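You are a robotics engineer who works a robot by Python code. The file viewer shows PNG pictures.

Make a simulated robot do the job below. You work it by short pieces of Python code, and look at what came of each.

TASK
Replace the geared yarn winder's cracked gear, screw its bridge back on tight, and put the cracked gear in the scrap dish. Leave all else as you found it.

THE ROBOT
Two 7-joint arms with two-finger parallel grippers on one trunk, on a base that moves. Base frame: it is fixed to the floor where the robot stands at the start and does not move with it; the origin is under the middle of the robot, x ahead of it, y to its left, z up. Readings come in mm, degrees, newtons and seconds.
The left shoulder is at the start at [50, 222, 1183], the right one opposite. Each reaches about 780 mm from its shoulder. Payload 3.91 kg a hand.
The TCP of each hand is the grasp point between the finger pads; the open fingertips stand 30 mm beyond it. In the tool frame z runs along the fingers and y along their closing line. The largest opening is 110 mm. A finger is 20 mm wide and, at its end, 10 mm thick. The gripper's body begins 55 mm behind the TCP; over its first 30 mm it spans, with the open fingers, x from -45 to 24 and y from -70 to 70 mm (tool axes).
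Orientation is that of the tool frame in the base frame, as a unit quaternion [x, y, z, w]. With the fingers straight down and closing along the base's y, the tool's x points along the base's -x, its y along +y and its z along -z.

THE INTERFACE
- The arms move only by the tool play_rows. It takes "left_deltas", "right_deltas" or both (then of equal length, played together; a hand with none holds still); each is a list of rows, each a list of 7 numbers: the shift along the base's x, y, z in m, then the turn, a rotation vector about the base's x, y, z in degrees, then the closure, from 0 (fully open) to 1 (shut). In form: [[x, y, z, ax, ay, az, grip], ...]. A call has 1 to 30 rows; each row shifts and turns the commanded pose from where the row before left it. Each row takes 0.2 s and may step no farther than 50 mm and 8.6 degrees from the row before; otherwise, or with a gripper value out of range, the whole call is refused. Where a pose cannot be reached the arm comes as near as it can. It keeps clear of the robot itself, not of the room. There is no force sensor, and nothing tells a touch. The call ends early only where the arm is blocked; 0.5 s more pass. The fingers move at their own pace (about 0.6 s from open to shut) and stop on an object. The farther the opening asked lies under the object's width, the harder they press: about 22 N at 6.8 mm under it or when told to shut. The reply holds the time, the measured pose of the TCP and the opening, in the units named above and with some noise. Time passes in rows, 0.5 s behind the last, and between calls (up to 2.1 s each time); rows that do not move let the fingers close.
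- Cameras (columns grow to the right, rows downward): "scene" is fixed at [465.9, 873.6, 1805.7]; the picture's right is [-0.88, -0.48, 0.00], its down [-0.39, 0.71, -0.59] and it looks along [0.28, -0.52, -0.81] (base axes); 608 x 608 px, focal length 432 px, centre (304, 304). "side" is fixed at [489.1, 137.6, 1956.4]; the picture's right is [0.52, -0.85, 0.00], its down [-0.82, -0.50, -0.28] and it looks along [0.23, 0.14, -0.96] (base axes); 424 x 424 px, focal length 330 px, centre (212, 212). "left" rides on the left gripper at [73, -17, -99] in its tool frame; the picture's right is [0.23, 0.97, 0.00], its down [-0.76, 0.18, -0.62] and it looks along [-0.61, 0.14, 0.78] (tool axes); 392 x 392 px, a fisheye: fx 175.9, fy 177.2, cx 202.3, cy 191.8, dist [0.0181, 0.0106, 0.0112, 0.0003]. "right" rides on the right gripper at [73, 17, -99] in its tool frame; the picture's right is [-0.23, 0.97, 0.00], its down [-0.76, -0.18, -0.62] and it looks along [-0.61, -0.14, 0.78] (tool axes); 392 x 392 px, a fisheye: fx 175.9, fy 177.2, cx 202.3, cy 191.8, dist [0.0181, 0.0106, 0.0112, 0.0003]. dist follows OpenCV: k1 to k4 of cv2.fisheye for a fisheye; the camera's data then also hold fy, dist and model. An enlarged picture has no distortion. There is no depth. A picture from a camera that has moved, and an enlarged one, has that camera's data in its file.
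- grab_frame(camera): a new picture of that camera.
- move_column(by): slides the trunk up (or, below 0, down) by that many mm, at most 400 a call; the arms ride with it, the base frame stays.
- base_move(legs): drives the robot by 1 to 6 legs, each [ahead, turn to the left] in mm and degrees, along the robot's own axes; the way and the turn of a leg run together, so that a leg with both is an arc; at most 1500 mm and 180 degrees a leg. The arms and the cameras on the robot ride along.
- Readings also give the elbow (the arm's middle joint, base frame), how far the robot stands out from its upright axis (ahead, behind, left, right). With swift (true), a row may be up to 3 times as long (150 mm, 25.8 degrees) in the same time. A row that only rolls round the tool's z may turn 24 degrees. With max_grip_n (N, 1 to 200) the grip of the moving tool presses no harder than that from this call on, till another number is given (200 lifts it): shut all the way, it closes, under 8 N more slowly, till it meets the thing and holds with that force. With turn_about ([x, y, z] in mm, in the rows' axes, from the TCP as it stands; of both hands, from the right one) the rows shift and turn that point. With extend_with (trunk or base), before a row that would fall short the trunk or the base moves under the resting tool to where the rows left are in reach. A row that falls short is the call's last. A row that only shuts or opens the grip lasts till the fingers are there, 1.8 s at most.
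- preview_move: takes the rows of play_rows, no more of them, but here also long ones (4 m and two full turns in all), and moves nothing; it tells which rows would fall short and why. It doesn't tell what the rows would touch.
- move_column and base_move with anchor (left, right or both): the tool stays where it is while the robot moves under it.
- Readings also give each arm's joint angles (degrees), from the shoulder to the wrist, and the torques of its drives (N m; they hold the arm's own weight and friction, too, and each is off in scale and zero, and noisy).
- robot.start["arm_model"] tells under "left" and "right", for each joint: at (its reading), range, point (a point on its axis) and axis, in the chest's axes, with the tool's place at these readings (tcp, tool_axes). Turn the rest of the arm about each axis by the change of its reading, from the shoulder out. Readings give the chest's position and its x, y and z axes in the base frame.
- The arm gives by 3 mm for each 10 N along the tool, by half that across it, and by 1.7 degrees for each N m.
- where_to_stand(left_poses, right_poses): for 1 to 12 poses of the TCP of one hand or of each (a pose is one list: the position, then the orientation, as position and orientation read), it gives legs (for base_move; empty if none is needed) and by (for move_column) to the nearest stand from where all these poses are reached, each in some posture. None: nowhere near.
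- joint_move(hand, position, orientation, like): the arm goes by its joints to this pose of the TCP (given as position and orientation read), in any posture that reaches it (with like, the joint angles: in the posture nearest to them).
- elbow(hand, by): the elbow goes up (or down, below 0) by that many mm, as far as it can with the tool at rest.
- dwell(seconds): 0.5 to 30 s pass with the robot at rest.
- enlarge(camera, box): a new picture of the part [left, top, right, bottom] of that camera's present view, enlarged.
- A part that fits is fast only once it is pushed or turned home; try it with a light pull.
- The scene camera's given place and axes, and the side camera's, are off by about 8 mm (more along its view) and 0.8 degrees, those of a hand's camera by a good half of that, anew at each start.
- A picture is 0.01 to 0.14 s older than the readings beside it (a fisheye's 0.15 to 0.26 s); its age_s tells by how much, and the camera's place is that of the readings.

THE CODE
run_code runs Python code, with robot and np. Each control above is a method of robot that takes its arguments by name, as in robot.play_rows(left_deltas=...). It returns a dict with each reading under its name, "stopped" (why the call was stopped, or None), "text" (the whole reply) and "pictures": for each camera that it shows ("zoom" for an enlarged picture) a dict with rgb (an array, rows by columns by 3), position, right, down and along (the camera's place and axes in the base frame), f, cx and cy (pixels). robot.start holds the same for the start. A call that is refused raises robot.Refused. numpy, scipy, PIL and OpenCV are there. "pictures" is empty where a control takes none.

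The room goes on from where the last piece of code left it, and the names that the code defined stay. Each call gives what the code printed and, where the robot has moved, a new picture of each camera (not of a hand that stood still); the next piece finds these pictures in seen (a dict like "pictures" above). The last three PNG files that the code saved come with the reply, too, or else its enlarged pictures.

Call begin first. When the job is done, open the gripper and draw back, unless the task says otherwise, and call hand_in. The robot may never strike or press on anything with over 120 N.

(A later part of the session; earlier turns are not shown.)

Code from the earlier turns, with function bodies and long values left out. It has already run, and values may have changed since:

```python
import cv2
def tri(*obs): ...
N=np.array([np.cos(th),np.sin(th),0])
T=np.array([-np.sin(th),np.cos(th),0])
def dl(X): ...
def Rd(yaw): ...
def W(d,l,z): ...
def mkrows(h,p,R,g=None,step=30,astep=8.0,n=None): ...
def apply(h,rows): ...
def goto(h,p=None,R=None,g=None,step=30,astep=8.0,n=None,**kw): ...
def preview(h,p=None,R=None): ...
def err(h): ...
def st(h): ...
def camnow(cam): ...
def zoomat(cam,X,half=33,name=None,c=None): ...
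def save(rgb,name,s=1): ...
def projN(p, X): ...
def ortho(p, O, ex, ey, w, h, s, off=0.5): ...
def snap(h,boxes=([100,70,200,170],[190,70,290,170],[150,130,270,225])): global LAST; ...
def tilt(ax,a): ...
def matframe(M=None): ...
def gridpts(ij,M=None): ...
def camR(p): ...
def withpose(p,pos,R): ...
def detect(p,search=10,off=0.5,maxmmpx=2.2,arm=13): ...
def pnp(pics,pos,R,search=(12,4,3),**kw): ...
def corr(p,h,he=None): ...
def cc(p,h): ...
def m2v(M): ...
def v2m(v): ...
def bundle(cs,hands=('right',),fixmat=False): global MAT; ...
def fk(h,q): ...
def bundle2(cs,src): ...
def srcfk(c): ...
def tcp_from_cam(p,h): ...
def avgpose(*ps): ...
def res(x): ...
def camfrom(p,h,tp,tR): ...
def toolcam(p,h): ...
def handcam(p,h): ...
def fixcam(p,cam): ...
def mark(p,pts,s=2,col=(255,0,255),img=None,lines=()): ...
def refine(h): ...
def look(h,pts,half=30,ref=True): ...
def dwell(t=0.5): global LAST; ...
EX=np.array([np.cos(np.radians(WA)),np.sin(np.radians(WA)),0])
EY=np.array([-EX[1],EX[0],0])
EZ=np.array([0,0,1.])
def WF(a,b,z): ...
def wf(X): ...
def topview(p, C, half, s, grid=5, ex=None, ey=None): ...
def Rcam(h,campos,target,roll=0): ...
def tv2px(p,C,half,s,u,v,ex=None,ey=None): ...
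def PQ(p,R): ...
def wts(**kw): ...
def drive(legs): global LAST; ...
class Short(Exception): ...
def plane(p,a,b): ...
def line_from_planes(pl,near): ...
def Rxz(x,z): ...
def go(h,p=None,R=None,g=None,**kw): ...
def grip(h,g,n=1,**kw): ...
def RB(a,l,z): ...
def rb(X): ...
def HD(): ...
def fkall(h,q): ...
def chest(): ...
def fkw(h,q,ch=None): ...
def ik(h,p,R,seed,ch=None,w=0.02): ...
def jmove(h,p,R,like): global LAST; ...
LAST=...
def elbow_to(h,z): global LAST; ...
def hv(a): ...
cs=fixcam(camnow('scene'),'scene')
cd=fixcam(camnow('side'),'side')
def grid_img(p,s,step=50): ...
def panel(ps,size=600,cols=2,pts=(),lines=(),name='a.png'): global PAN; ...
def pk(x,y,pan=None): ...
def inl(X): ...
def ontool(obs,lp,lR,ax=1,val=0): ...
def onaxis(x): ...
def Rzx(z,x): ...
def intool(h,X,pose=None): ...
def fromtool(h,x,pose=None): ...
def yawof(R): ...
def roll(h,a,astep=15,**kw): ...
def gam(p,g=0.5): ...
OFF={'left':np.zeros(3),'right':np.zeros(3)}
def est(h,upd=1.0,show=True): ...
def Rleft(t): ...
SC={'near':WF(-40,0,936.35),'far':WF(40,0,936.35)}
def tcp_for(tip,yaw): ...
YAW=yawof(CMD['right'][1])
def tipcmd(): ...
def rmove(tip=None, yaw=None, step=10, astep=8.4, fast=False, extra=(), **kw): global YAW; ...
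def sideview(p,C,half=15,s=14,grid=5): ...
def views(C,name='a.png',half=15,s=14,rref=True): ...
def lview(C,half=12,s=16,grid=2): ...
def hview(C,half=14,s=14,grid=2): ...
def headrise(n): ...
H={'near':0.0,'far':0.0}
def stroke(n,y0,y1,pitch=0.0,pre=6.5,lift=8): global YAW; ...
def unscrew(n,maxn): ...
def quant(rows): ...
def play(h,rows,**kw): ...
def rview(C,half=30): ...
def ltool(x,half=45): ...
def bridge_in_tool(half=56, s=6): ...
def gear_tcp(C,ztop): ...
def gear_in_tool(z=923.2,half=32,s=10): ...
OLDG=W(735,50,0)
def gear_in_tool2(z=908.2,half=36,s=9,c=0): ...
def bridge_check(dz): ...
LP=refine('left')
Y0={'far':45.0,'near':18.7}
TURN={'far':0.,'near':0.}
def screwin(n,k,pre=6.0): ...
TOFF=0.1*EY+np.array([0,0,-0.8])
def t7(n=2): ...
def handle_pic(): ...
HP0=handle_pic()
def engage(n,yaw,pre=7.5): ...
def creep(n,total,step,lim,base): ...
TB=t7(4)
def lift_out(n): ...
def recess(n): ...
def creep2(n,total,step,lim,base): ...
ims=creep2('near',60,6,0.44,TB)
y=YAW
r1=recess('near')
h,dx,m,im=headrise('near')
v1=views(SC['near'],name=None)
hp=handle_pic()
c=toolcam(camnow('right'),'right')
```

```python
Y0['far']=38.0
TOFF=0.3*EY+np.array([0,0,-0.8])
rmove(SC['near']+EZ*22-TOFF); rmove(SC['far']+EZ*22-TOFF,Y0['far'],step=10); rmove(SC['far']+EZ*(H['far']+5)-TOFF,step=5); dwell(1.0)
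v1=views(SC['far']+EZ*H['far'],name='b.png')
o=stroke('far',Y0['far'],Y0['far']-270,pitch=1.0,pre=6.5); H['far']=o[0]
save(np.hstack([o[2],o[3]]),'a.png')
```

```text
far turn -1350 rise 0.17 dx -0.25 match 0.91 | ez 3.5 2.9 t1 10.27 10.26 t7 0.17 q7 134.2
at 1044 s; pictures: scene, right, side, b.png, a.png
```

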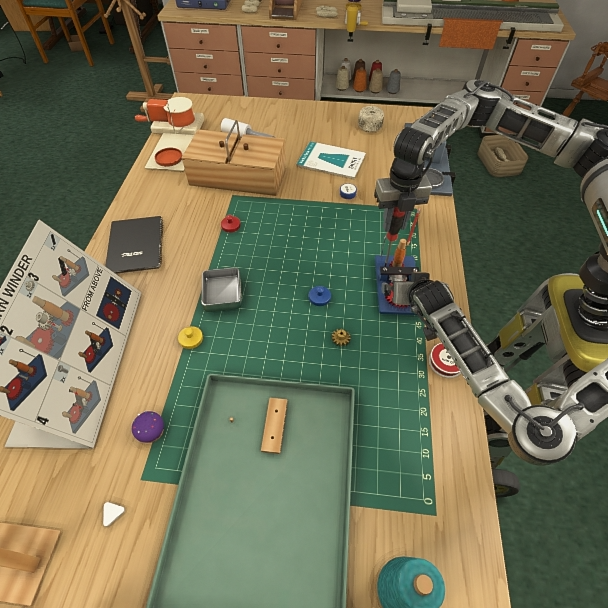

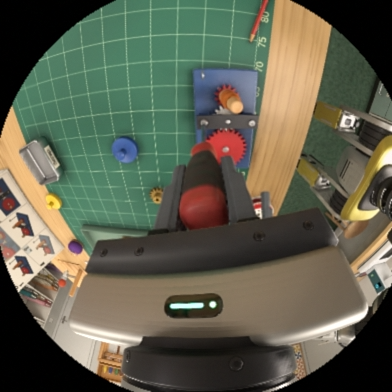

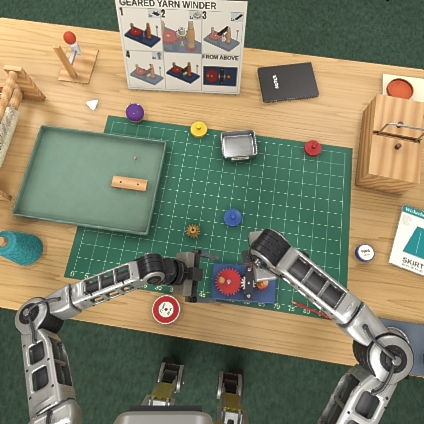

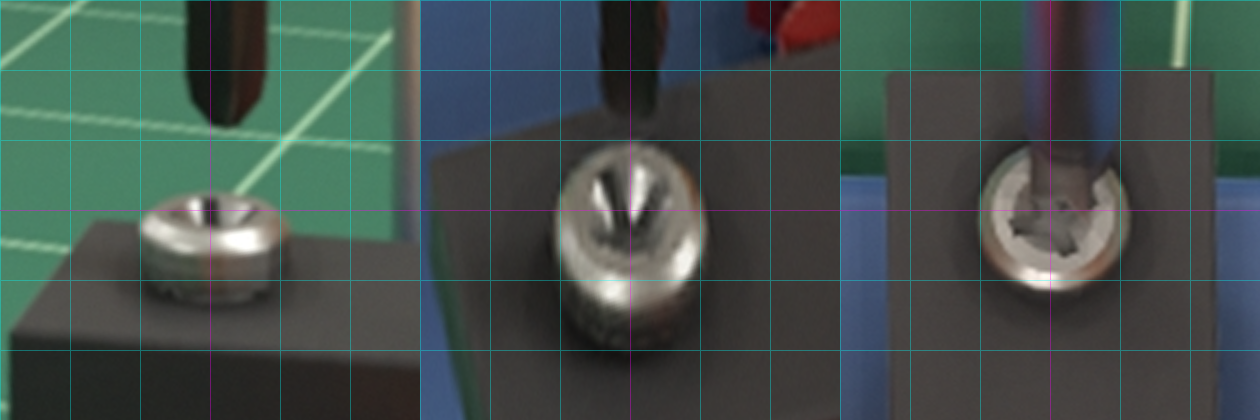

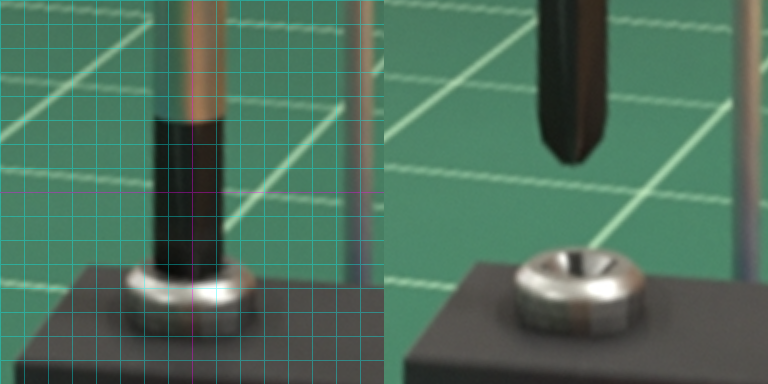

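```python
TOFF=0.0*EY-0.4*EX+np.array([0,0,-0.8])
o=stroke('far',Y0['far'],Y0['far']-90,pitch=1.0,pre=6.5); H['far']=0.0
engage('far',Y0['far'],pre=8.0); print('base',t7(3))
log=creep('far',168,12,0.33,TB)
save(np.hstack([lview(SC['far']+EZ*6,16,12,2),handle_pic()['rgb'][:384,:384]]),'a.png')
```

```text
far turn -1440 rise -0.08 dx -0.25 match 0.92 | ez 2.9 2.9 t1 10.33 11.65 t7 0.22 q7 -45.0
base 0.17333333333333334
26.0 turn -1452 dT 0.02 ez 3.8 eyaw 0.13 t1 10.44 open 29.1
14.0 turn -1464 dT 0.02 ez 3.8 eyaw -0.11 t1 10.39 open 29.1
2.0 turn -1476 dT 0.05 ez 3.7 eyaw -0.17 t1 10.18 open 29.1
-10.0 turn -1488 dT 0.07 ez 3.7 eyaw 0.02 t1 10.57 open 29.1
-22.0 turn -1500 dT 0.1 ez 3.7 eyaw -0.15 t1 10.17 open 29.1
-34.0 turn -1512 dT 0.08 ez 3.7 eyaw -0.19 t1 10.22 open 29.1
-46.0 turn -1524 dT 0.09 ez 3.7 eyaw 0.1 t1 10.36 open 29.1
-58.0 turn -1536 dT 0.11 ez 3.7 eyaw 0.1 t1 10.4 open 29.1
-70.0 turn -1548 dT 0.16 ez 3.7 eyaw 0.11 t1 10.07 open 29.1
-82.0 turn -1560 dT 0.26 ez 3.7 eyaw 0.28 t1 10.14 open 29.1
-94.0 turn -1572 dT 0.32 ez 3.7 eyaw 0.19 t1 9.9 open 29.1
-106.0 turn -1584 dT 0.28 ez 3.7 eyaw 0.15 t1 9.03 open 29.1
-118.0 turn -1596 dT 0.37 ez 3.7 eyaw 0.52 t1 8.96 open 29.1
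at 1088 s; pictures: scene, right, side, a.png
```

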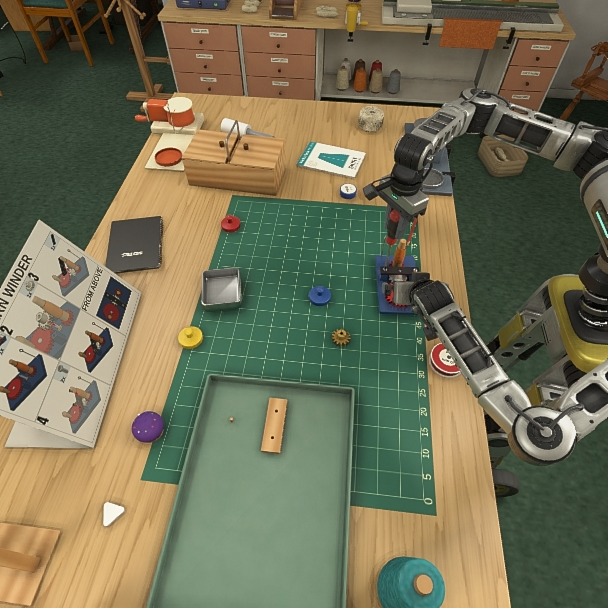

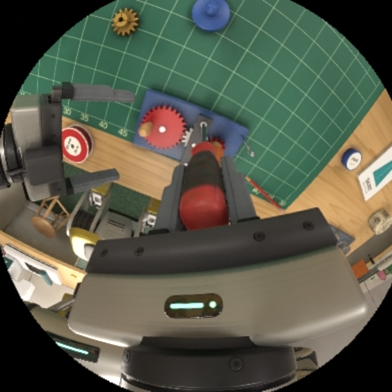

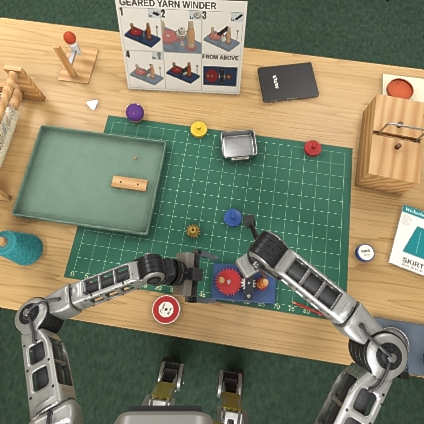

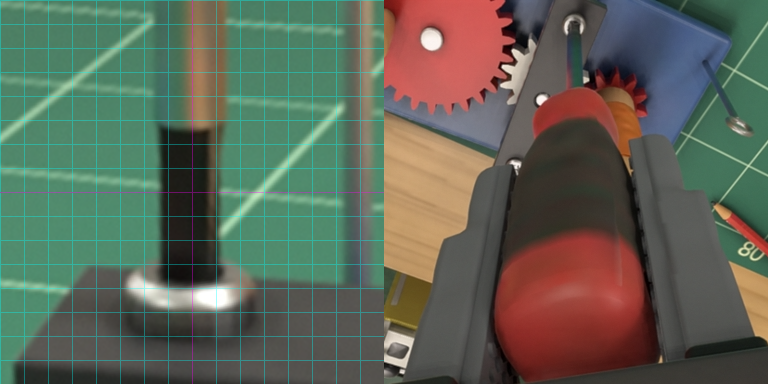

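```python
ims=creep2('far',48,6,0.44,TB)
hp1=handle_pic()
y=YAW; rmove(None,YAW+2,tol=11); lift_out('far'); r1=recess('far'); print('expected recess angle',(y+14-27)%90)
dwell(); print(headrise('far')[:3],headrise('near')[:3])
save(np.hstack([r1,ims[-1],hp1['rgb'][:384,:384]]),'a.png')
```

```text
-124.0 turn -1602 dT 0.37 ez 3.7 eyaw 0.72 t1 8.92 open 29.1
-130.0 turn -1608 dT 0.4 ez 3.7 eyaw 0.31 t1 9.69 open 29.1
-136.0 turn -1614 dT 0.41 ez 3.7 eyaw 0.52 t1 9.81 open 29.1
-142.0 turn -1620 dT 0.41 ez 4.4 eyaw 0.64 t1 9.54 open 29.1
-148.0 turn -1626 dT 0.46 ez 4.4 eyaw 0.52 t1 10.31 open 29.1
expected recess angle 19.0
(-0.25, -0.16666666666666666, 0.922867476940155) (-0.4166666666666667, -0.16666666666666666, 0.8628949522972107)
at 1106 s; pictures: scene, right, side, a.png
```

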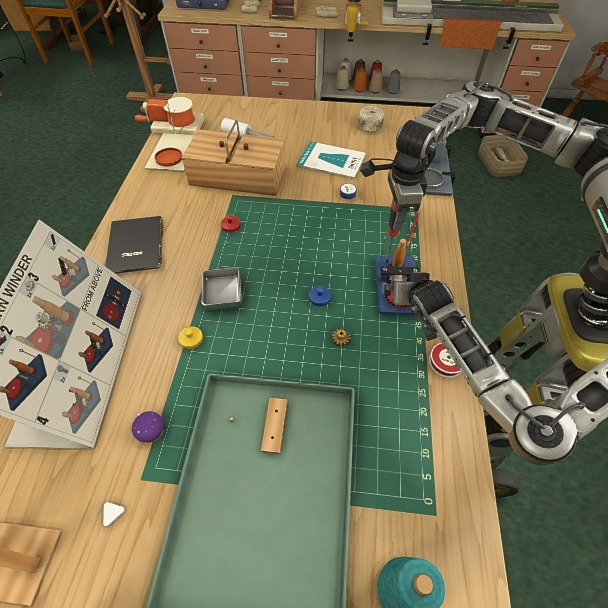

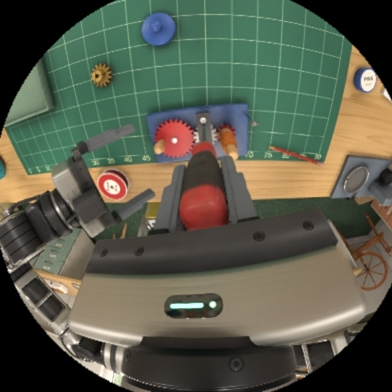

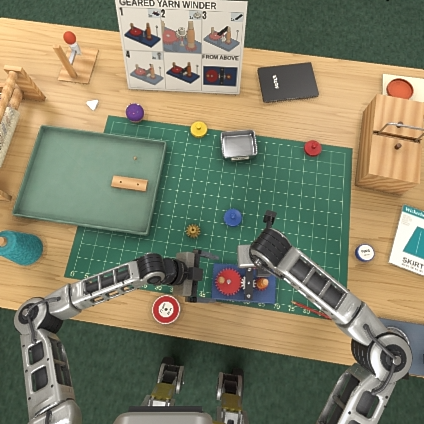

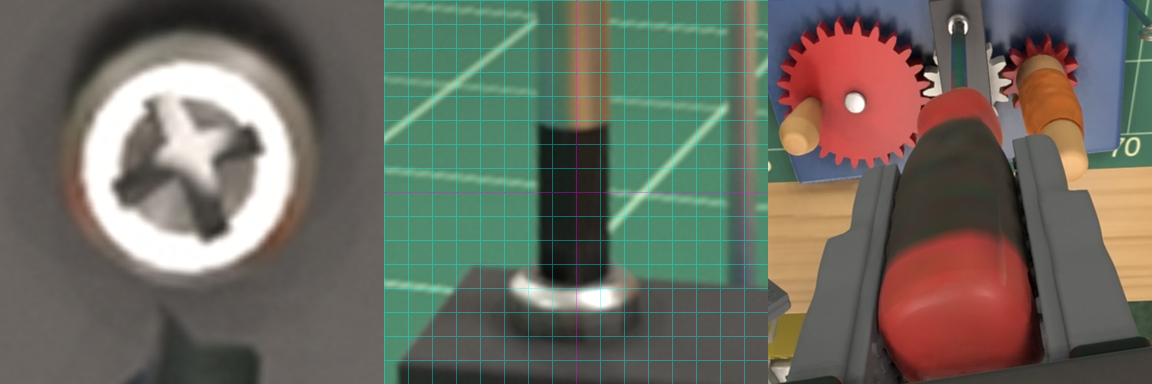

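```python
TOFF=0.0*EY-0.3*EX+np.array([0,0,-0.3])
rmove(SC['near']+EZ*22-TOFF,-94.5,step=10); rmove(SC['near']+EZ*5-TOFF,step=5); dwell(1.0)
v1=views(SC['near'],name='b.png')
H['near']=-0.2
engage('near',-94.5,pre=8.0); print('base',t7(3)-TB, err('right'))
ims=creep2('near',20,4,0.42,TB)
y=YAW; rmove(None,YAW+2,tol=11); lift_out('near'); r1=recess('near'); print('expected recess angle',(y+15-27)%90)
save(np.hstack([r1,ims[0],ims[-1],handle_pic()['rgb'][:384,:384]]),'a.png')
```

```text
base 0.11666666666666667 (array([-1.05,  0.35,  5.83]), array([ 0.07, -0.41,  0.04]))
-98.5 turn -1648 dT 0.11 ez 5.9 eyaw -0.17 t1 8.54 open 29.1
-102.5 turn -1652 dT 0.05 ez 6.1 eyaw -0.09 t1 7.12 open 29.1
-106.5 turn -1656 dT -0.0 ez 6.3 eyaw -0.33 t1 7.45 open 29.1
expected recess angle 61.500000000000014
at 1127 s; pictures: scene, right, side, b.png, a.png
```

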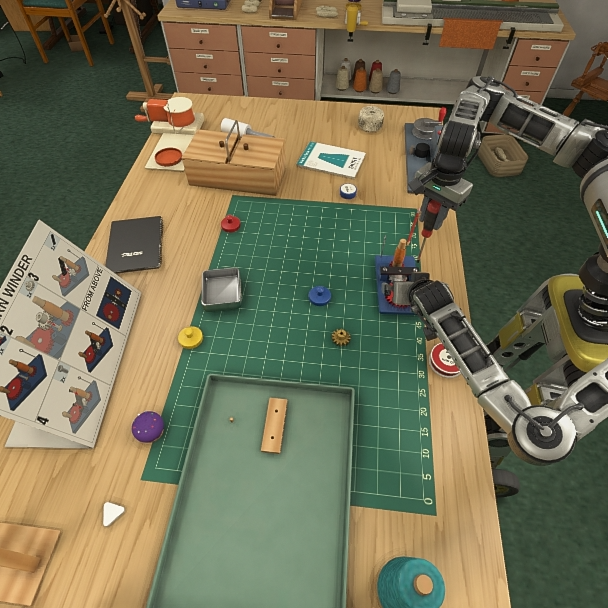

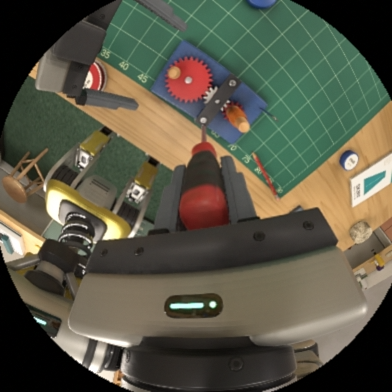

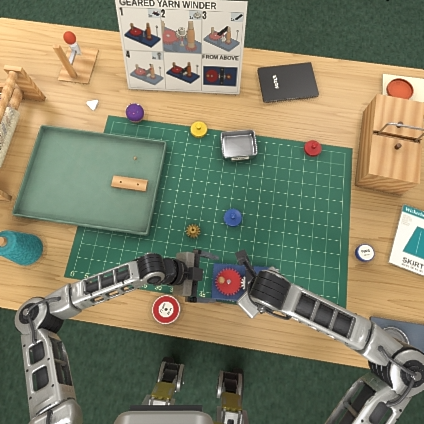

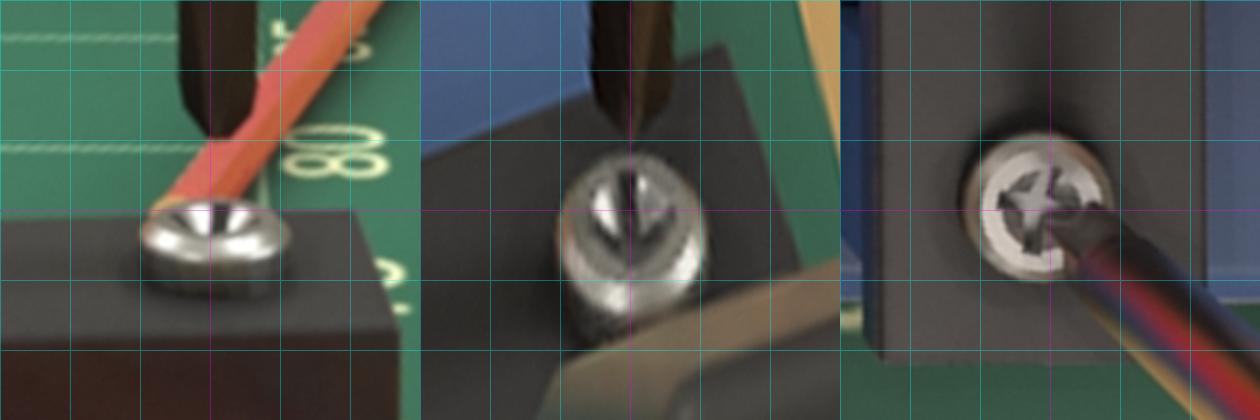

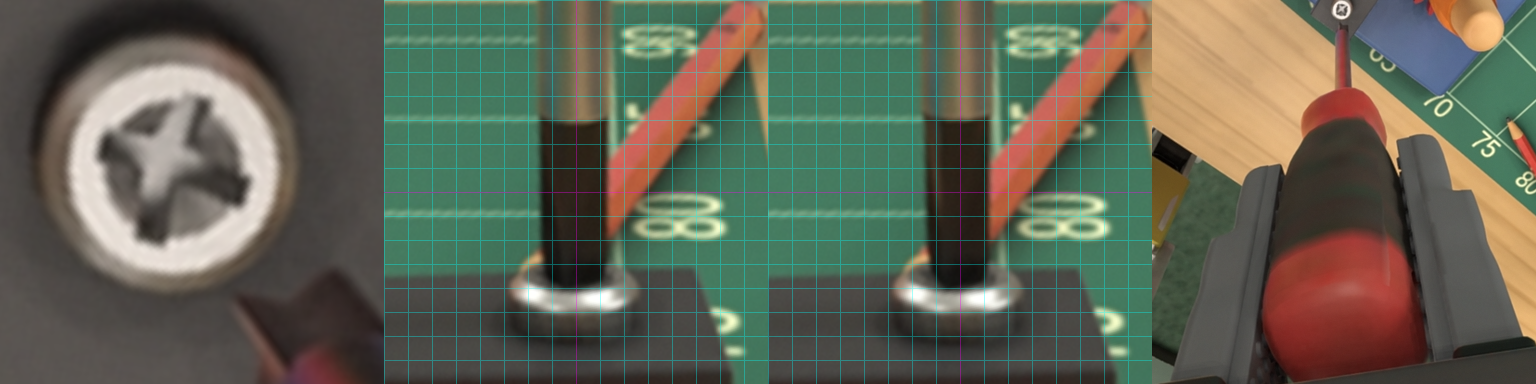

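```python
C=SC['near']+EZ*40
rmove(C-TOFF); ims=[]; Wd=[]
for yw in range(-130,-39,10):
    rmove(None,float(yw)); dwell()
    c=camfrom(camnow('left'),'left',*LP[:2]); zl=camfrom(zoomat('left',C+EZ*6,12,c=c),'left',*LP[:2])
    im=sideview(zl,C+EZ*6,8,16,0); g=im.astype(float).max(2); prof=g[128-8:128+8].mean(0)
    lo=prof.min(); k=np.where(prof<lo+0.45*(min(prof[:30].mean(),prof[-30:].mean())-lo))[0]
    Wd.append((yw,(k[-1]-k[0]+1)/16)); ims.append(im)
los=C-zl['position']; LOS=np.degrees(np.arctan2(los[1],los[0])); Wd=np.array(Wd); print(LOS,Wd.T)
best=min(((np.sum((np.maximum(np.abs(np.cos(np.radians(Wd[:,0]+w-LOS))),np.abs(np.sin(np.radians(Wd[:,0]+w-LOS))))*Wd[:,1].max()-Wd[:,1])**2),w) for w in np.arange(-45,45,0.5)))
print(best); save(np.vstack([np.hstack(ims[:5]),np.hstack(ims[5:])]),'a.png')
```

```text
-67.59224940204476 [[-130.   -120.   -110.   -100.    -90.    -80.    -70.    -60.    -50.    -40.  ]
 [   4.31    4.19    4.81    5.31    5.56    5.62    5.56    5.38    4.94    4.31]]
(np.float64(0.018880754630986544), np.float64(11.5))
at 1141 s; pictures: scene, right, side, a.png
```

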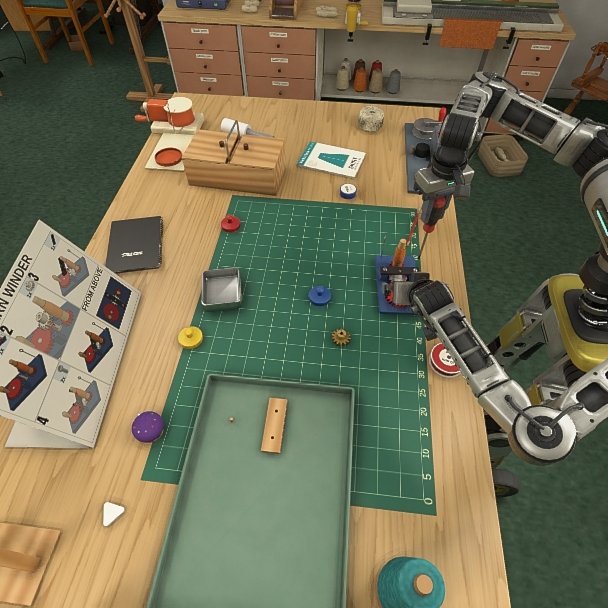

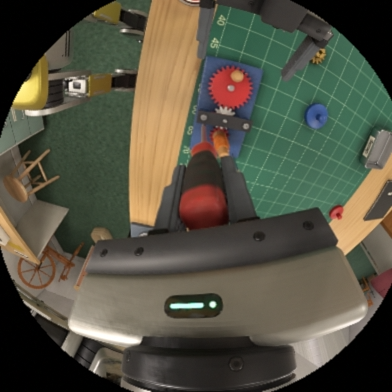

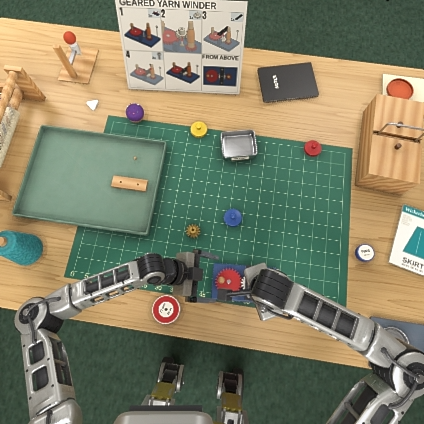

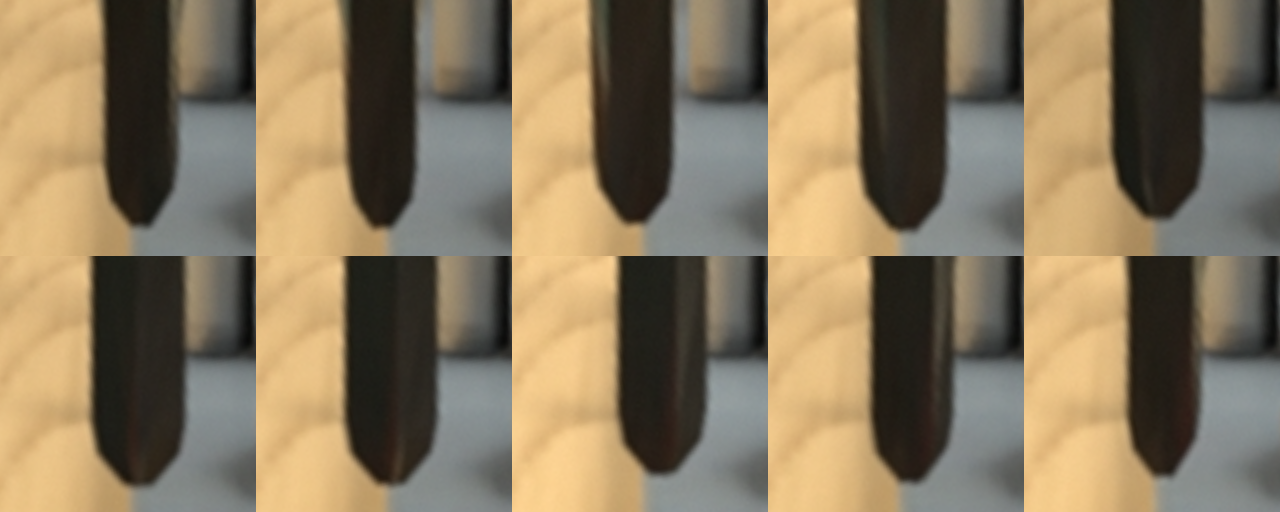

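```python
rmove(SC['near']+EZ*22-TOFF,-90.5); dwell()
zr,t=look('right',[SC['near']],[10],ref=False); r0=topview(zr[0],SC['near'],8,24,0)
engage('near',-90.5,pre=7.0); print('base',t7(3)-TB, err('right'))
save(np.hstack([r0,lview(SC['near']+EZ*6,16,12,2)]),'a.png')
```

```text
base 0.006666666666666654 (array([-1.05, -1.05,  3.73]), array([ 0.4 , -0.08, -0.15]))
at 1147 s; pictures: scene, right, side, a.png
```

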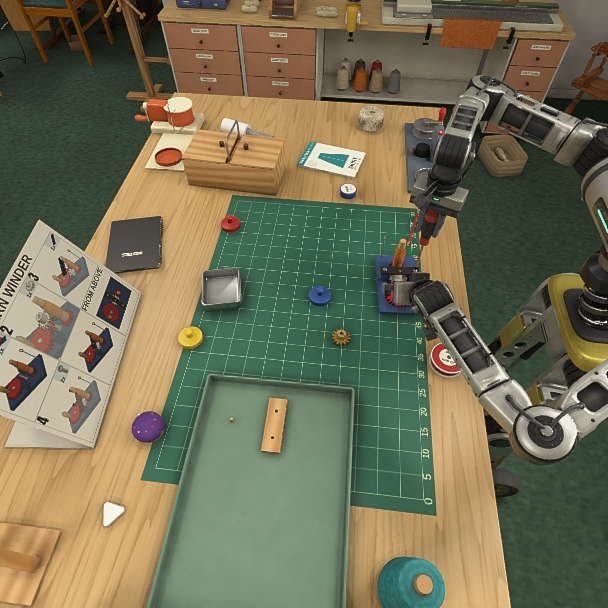

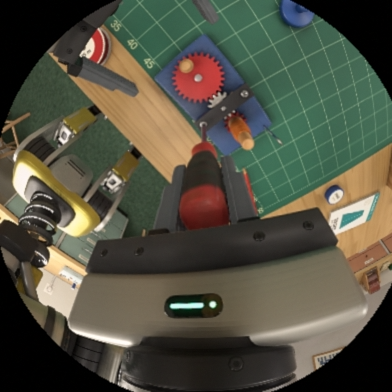

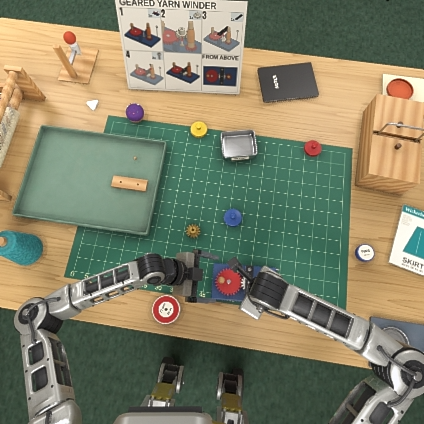

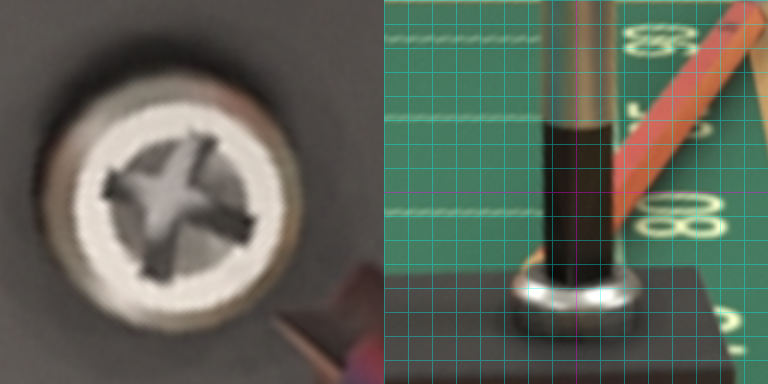

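```python
rmove(tipcmd()-EZ*1.5,tol=11)
ims=creep2('near',21,3,0.42,TB)
y=YAW; rmove(None,YAW+3,tol=11); lift_out('near'); r1=recess('near'); print('wing angle',(y+11.5-27)%90)
save(np.hstack([r1,ims[0],ims[-1],handle_pic()['rgb'][:384,:384]]),'a.png')
```

```text
-93.5 turn -1659 dT 0.04 ez 5.2 eyaw -0.23 t1 7.74 open 29.1
-96.5 turn -1662 dT 0.04 ez 5.2 eyaw -0.15 t1 8.11 open 29.1
-99.5 turn -1665 dT 0.56 ez 5.6 eyaw 0.74 t1 7.7 open 29.1
wing angle 65.00000000000003
at 1159 s; pictures: scene, right, side, a.png
```

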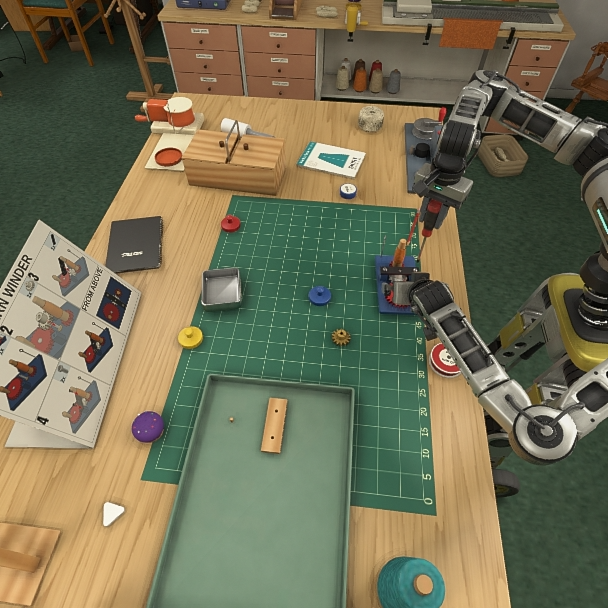

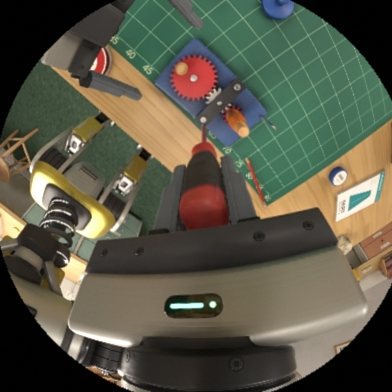

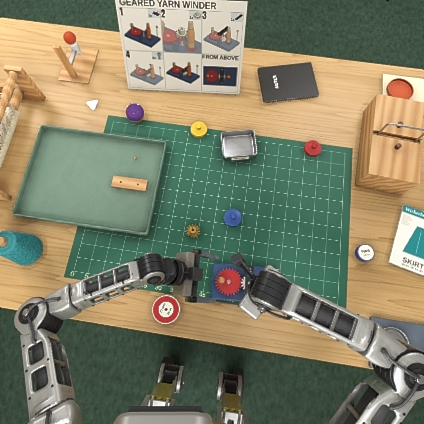

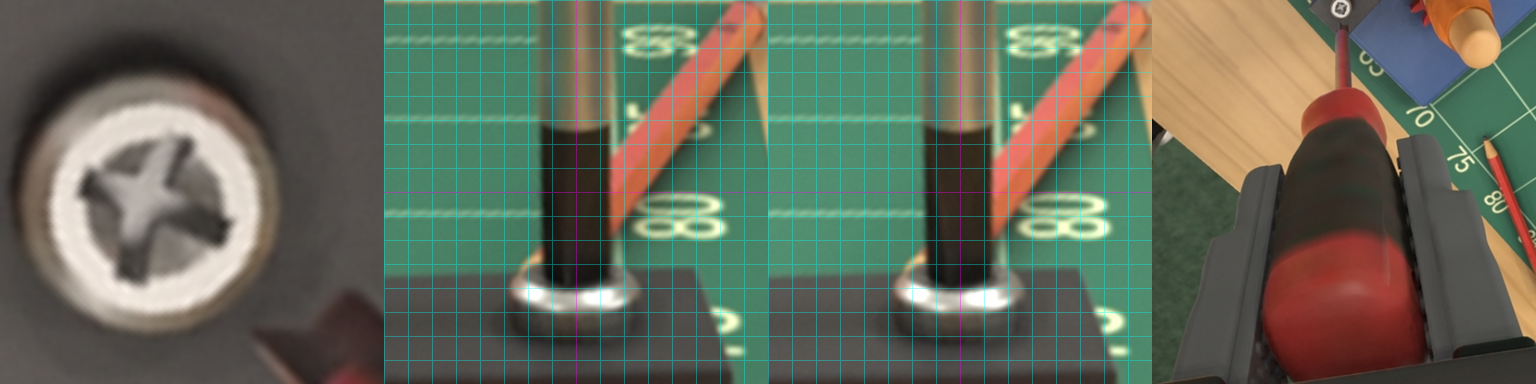

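```python
TOFF=0.0*EY-0.2*EX+np.array([0,0,-0.3]); H['far']=-0.2
rmove(SC['far']+EZ*22-TOFF,-138.5,step=10); dwell()
zr,t=look('right',[SC['far']],[10],ref=False); r0=topview(zr[0],SC['far'],8,24,0)
engage('far',-138.5,pre=7.0); b=t7(3)-TB; print('base',b, err('right')); im0=lview(SC['far']+EZ*6,16,12,2)
ims=[im0]
if abs(b)<0.07:
    rmove(tipcmd()-EZ*1.5,tol=11)
    ims=creep2('far',24,2,0.47,TB)
y=YAW; rmove(None,YAW+3,tol=11); lift_out('far'); r1=recess('far'); print('wing angle',(y+11.5-27)%90)
save(np.hstack([r0,im0,ims[-1],r1]),'a.png')
```

```text
base 0.013333333333333308 (array([-0.55, -0.05,  3.83]), array([ 0.15, -0.07, -0.03]))
-140.5 turn -1628 dT 0.01 ez 5.9 eyaw 0.02 t1 9.33 open 29.1
-142.5 turn -1630 dT 0.01 ez 4.4 eyaw -0.3 t1 9.08 open 29.1
-144.5 turn -1632 dT 0.02 ez 5.0 eyaw -0.33 t1 8.44 open 29.1
-146.5 turn -1634 dT 0.36 ez 6.6 eyaw 0.33 t1 8.61 open 29.1
-148.5 turn -1636 dT 0.45 ez 6.6 eyaw 0.55 t1 9.25 open 29.1
-150.5 turn -1638 dT 0.48 ez 5.2 eyaw 0.77 t1 9.04 open 29.1
wing angle 14.0
at 1186 s; pictures: scene, right, side, a.png
```

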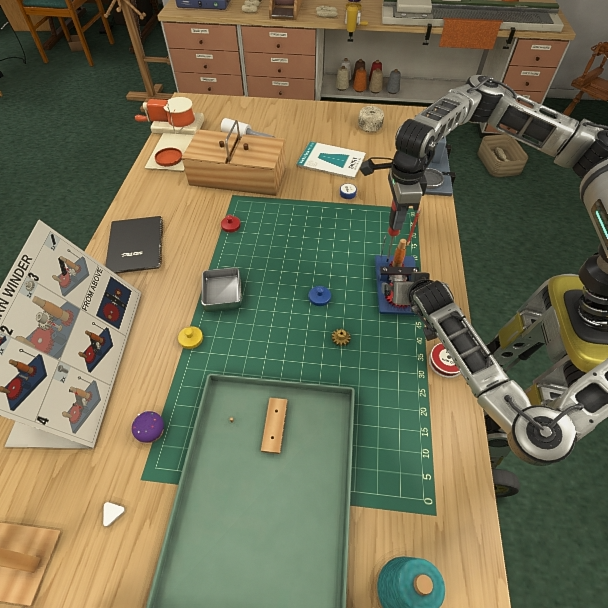

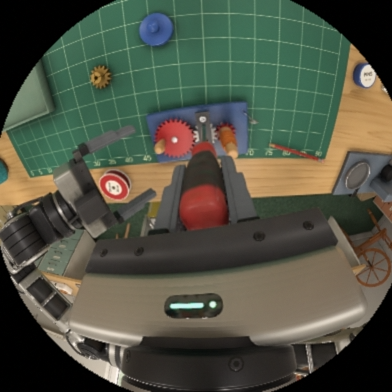

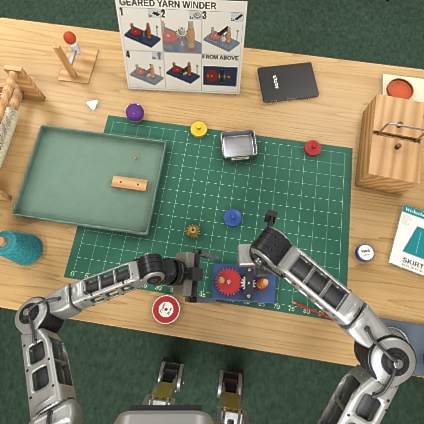

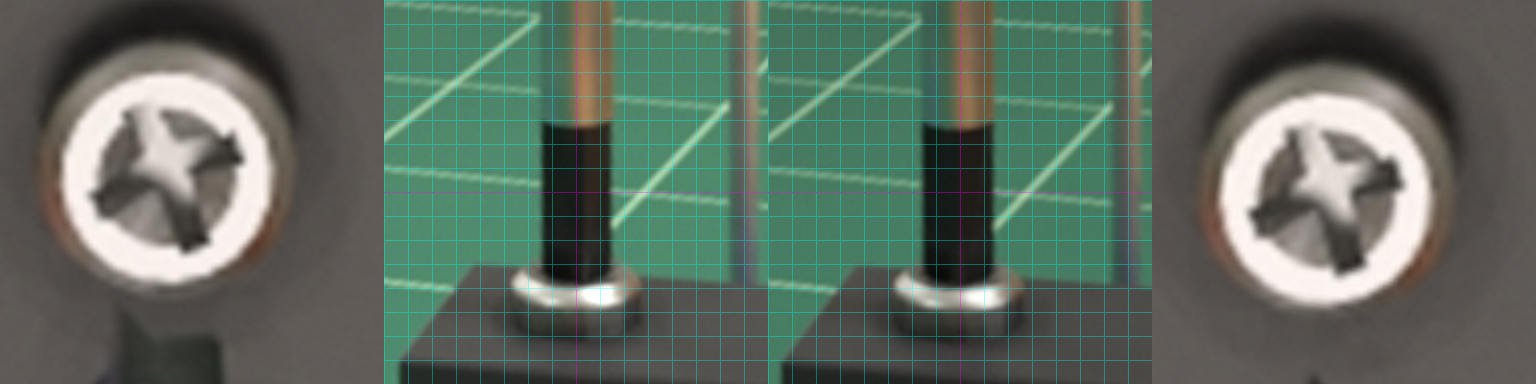

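```python
rmove(SC['far']+EZ*90,-120,step=15); rmove(W(540,-300,1060),-80,step=20)
go('left',WF(0,170,1060),Rleft(20),g=1-40/110,step=15); go('left',W(600,130,1060),Rd(22),step=15); dwell()
zd=fixcam(zoomat('side',WF(0,20,915),36,c=cd),'side'); zs=fixcam(zoomat('scene',WF(0,20,915),42,c=cs),'scene')
D0=W(1060,-60,900)
dd_=fixcam(zoomat('side',D0,28,c=cd),'side'); ds_=fixcam(zoomat('scene',D0,32,c=cs),'scene')
panel([zd,zs,dd_,ds_],600,2)
```

```text
at 1194 s; pictures: scene, right, left, side, a.png
```

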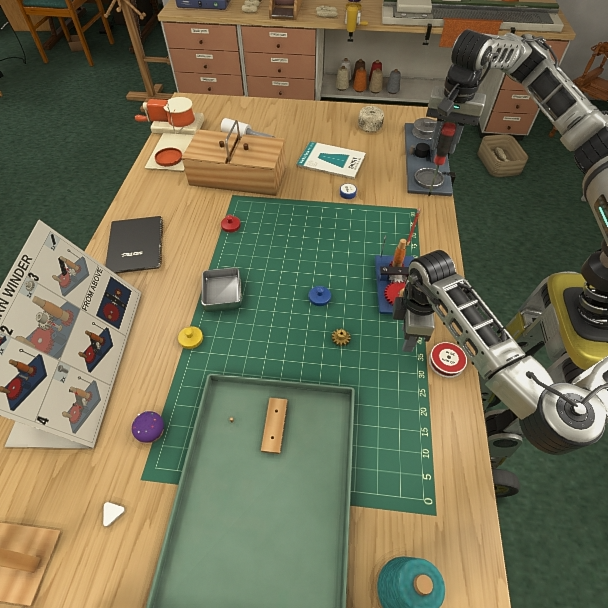

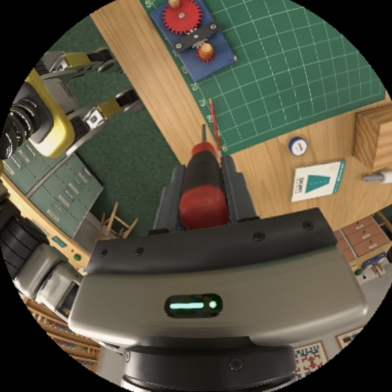

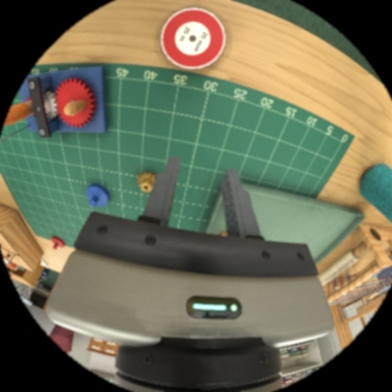

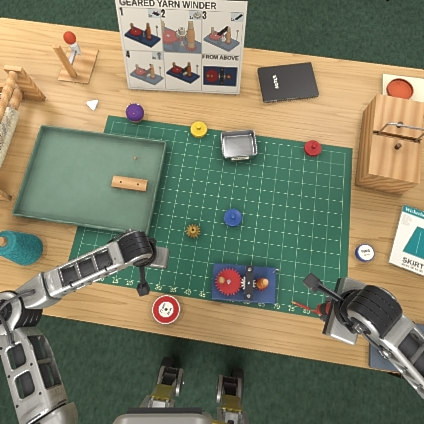

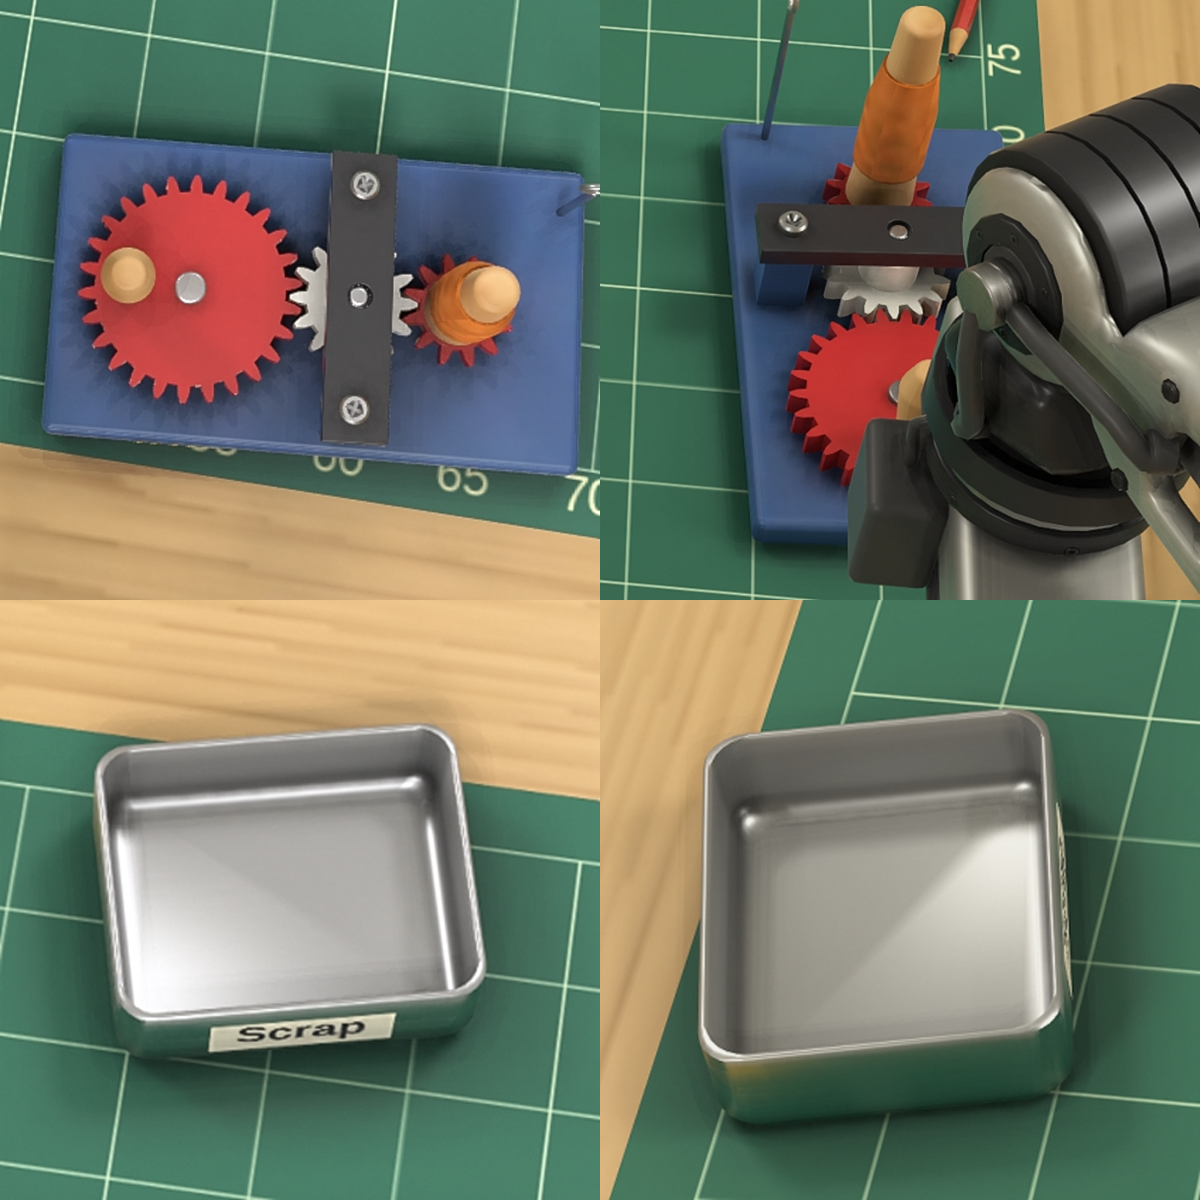

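```python
cor=[]
for a_,b_ in [((104,757),(708,1050)),((445,733),(714,748)),((481,984),(1038,718)),((128,1013),(1050,1020))]:
    X,e=tri(pk(*a_),pk(*b_)); cor.append(X); print(dl(X),e)
DC=np.mean(cor,0); print('centre',dl(DC), 'dir',np.degrees(np.arctan2(*(cor[0]+cor[1]-cor[2]-cor[3])[1::-1])))
za=fixcam(zoomat('side',OLDG+EZ*890,14,c=cd),'side'); zb_=fixcam(zoomat('scene',OLDG+EZ*890,16,c=cs),'scene')
save(np.hstack([topview(p,OLDG+EZ*889.8,32,9,4,ex=-T,ey=-N) for p in (za,zb_)]),'a.png')
for t_ in (30,35,40,45):
    R=tilt(T,-t_)*Rd(22); p=np.array([DC[0],DC[1],899])-N*5-R.apply([0,0,1])*26
    print(t_,end=' '); wts(left_poses=[PQ(p,R),PQ(p+EZ*60,R)])
```

```text
[1094.74    9.84  914.94] [0.66, 0.66]
[1122.98  -99.77  911.25] [0.3, 0.3]
[1032.7  -122.33  912.03] [0.88, 0.88]
[1004.38  -11.71  914.8 ] [0.19, 0.19]
centre [1063.7   -55.99  913.25] dir 35.72362717518863
30 none
35 none
40 [[0.0, -90.0]] -100.0 -> dl [152.73 -44.56   0.  ] rel heading -88.8
45 [[0.0, -90.0], [75.0, 0.0], [0.0, 30.0]] -100.0 -> dl [ 154.3  -119.54    0.  ] rel heading -58.8
at 1194 s; pictures: scene, side, a.png
```

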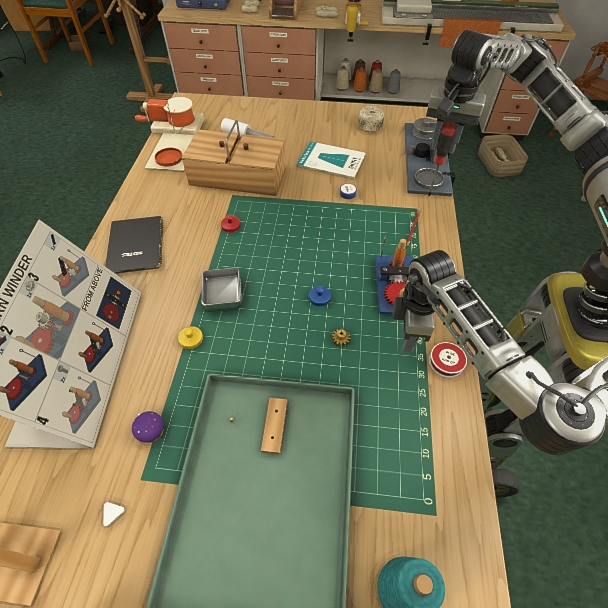

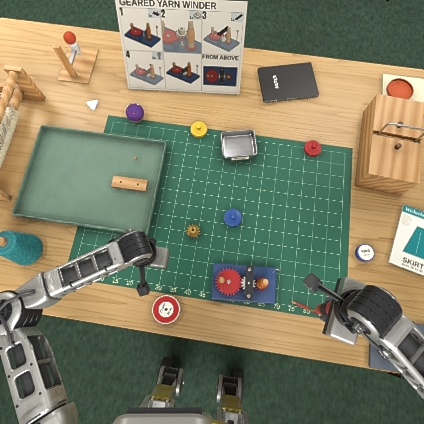

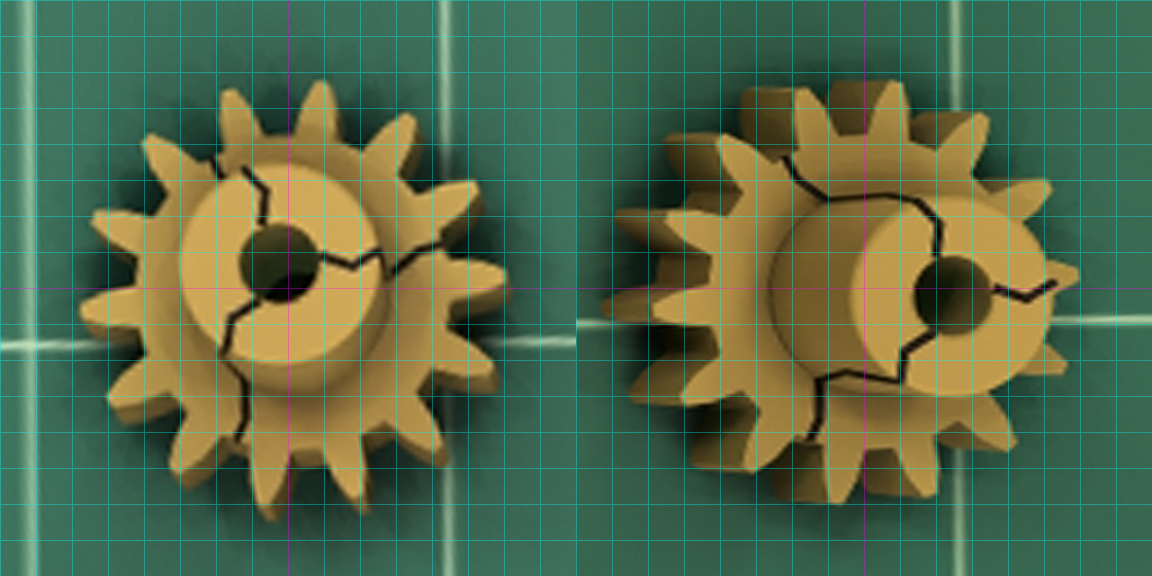

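```python
st('left'); st('right')
print(OFF)
```

```text
left pos [ 507.5  345.3 1059.8] dl [ 599.9   130.04 1059.8 ] err [-0.06  0.48  0.  ] [-0.1   0.02  0.13] open 40.0 q [84.3, 41.2, -80.9, 100.0, 86.7, -95.8, 57.5] tq [17.46, 0.61, 4.82, 0.49, 0.06, 0.06, 0.02]
right pos [ 613.2  -76.6 1231.9] dl [ 539.85 -300.73 1231.9 ] err [ 0.45 -0.65  2.73] [ 0.    0.   -0.34] open 29.1 q [117.6, 57.6, -89.3, 106.4, -68.2, 108.4, -24.2] tq [9.67, -2.98, 6.11, -1.12, 0.03, 0.03, 0.21]
{'left': array([0.1, 0.5, 0.2]), 'right': array([ 0.15, -0.08, -0.24])}
at 1194 s; pictures: none, as the robot has not moved
```

```python
dwell(0.5)
cs=fixcam(robot.grab_frame(camera='scene')['pictures']['scene'],'scene')
cd=fixcam(robot.grab_frame(camera='side')['pictures']['side'],'side')
save(np.hstack([cv2.resize(cs['rgb'],(900,900),interpolation=cv2.INTER_CUBIC),cv2.resize(cd['rgb'],(900,900),interpolation=cv2.INTER_CUBIC)]),'a.png')
z1=fixcam(zoomat('scene',W(900,0,890),75,c=cs),'scene'); z2=fixcam(zoomat('side',W(900,0,890),75,c=cd),'side')
panel([z1,z2],size=800,pts=[W(734.6,49.6,904.8),W(1063.7,-56,913),W(1095,10,913),W(1123,-100,913),W(1033,-122,913),W(1004,-12,913)],name='b.png')
print(LAST.keys())
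```

```text
dict_keys(['stopped', 'text', 't', 'left_position', 'left_orientation', 'left_opening', 'left_joint angles', 'left_joint torques', 'left_elbow', 'right_position', 'right_orientation', 'right_opening', 'right_joint angles', 'right_joint torques', 'right_elbow', 'trunk travel left (down, up)', 'robot x, y, heading', 'stands out', 'chest position', 'chest axes', 'pictures'])
at 1195 s; pictures: scene, side, a.png, b.png
```

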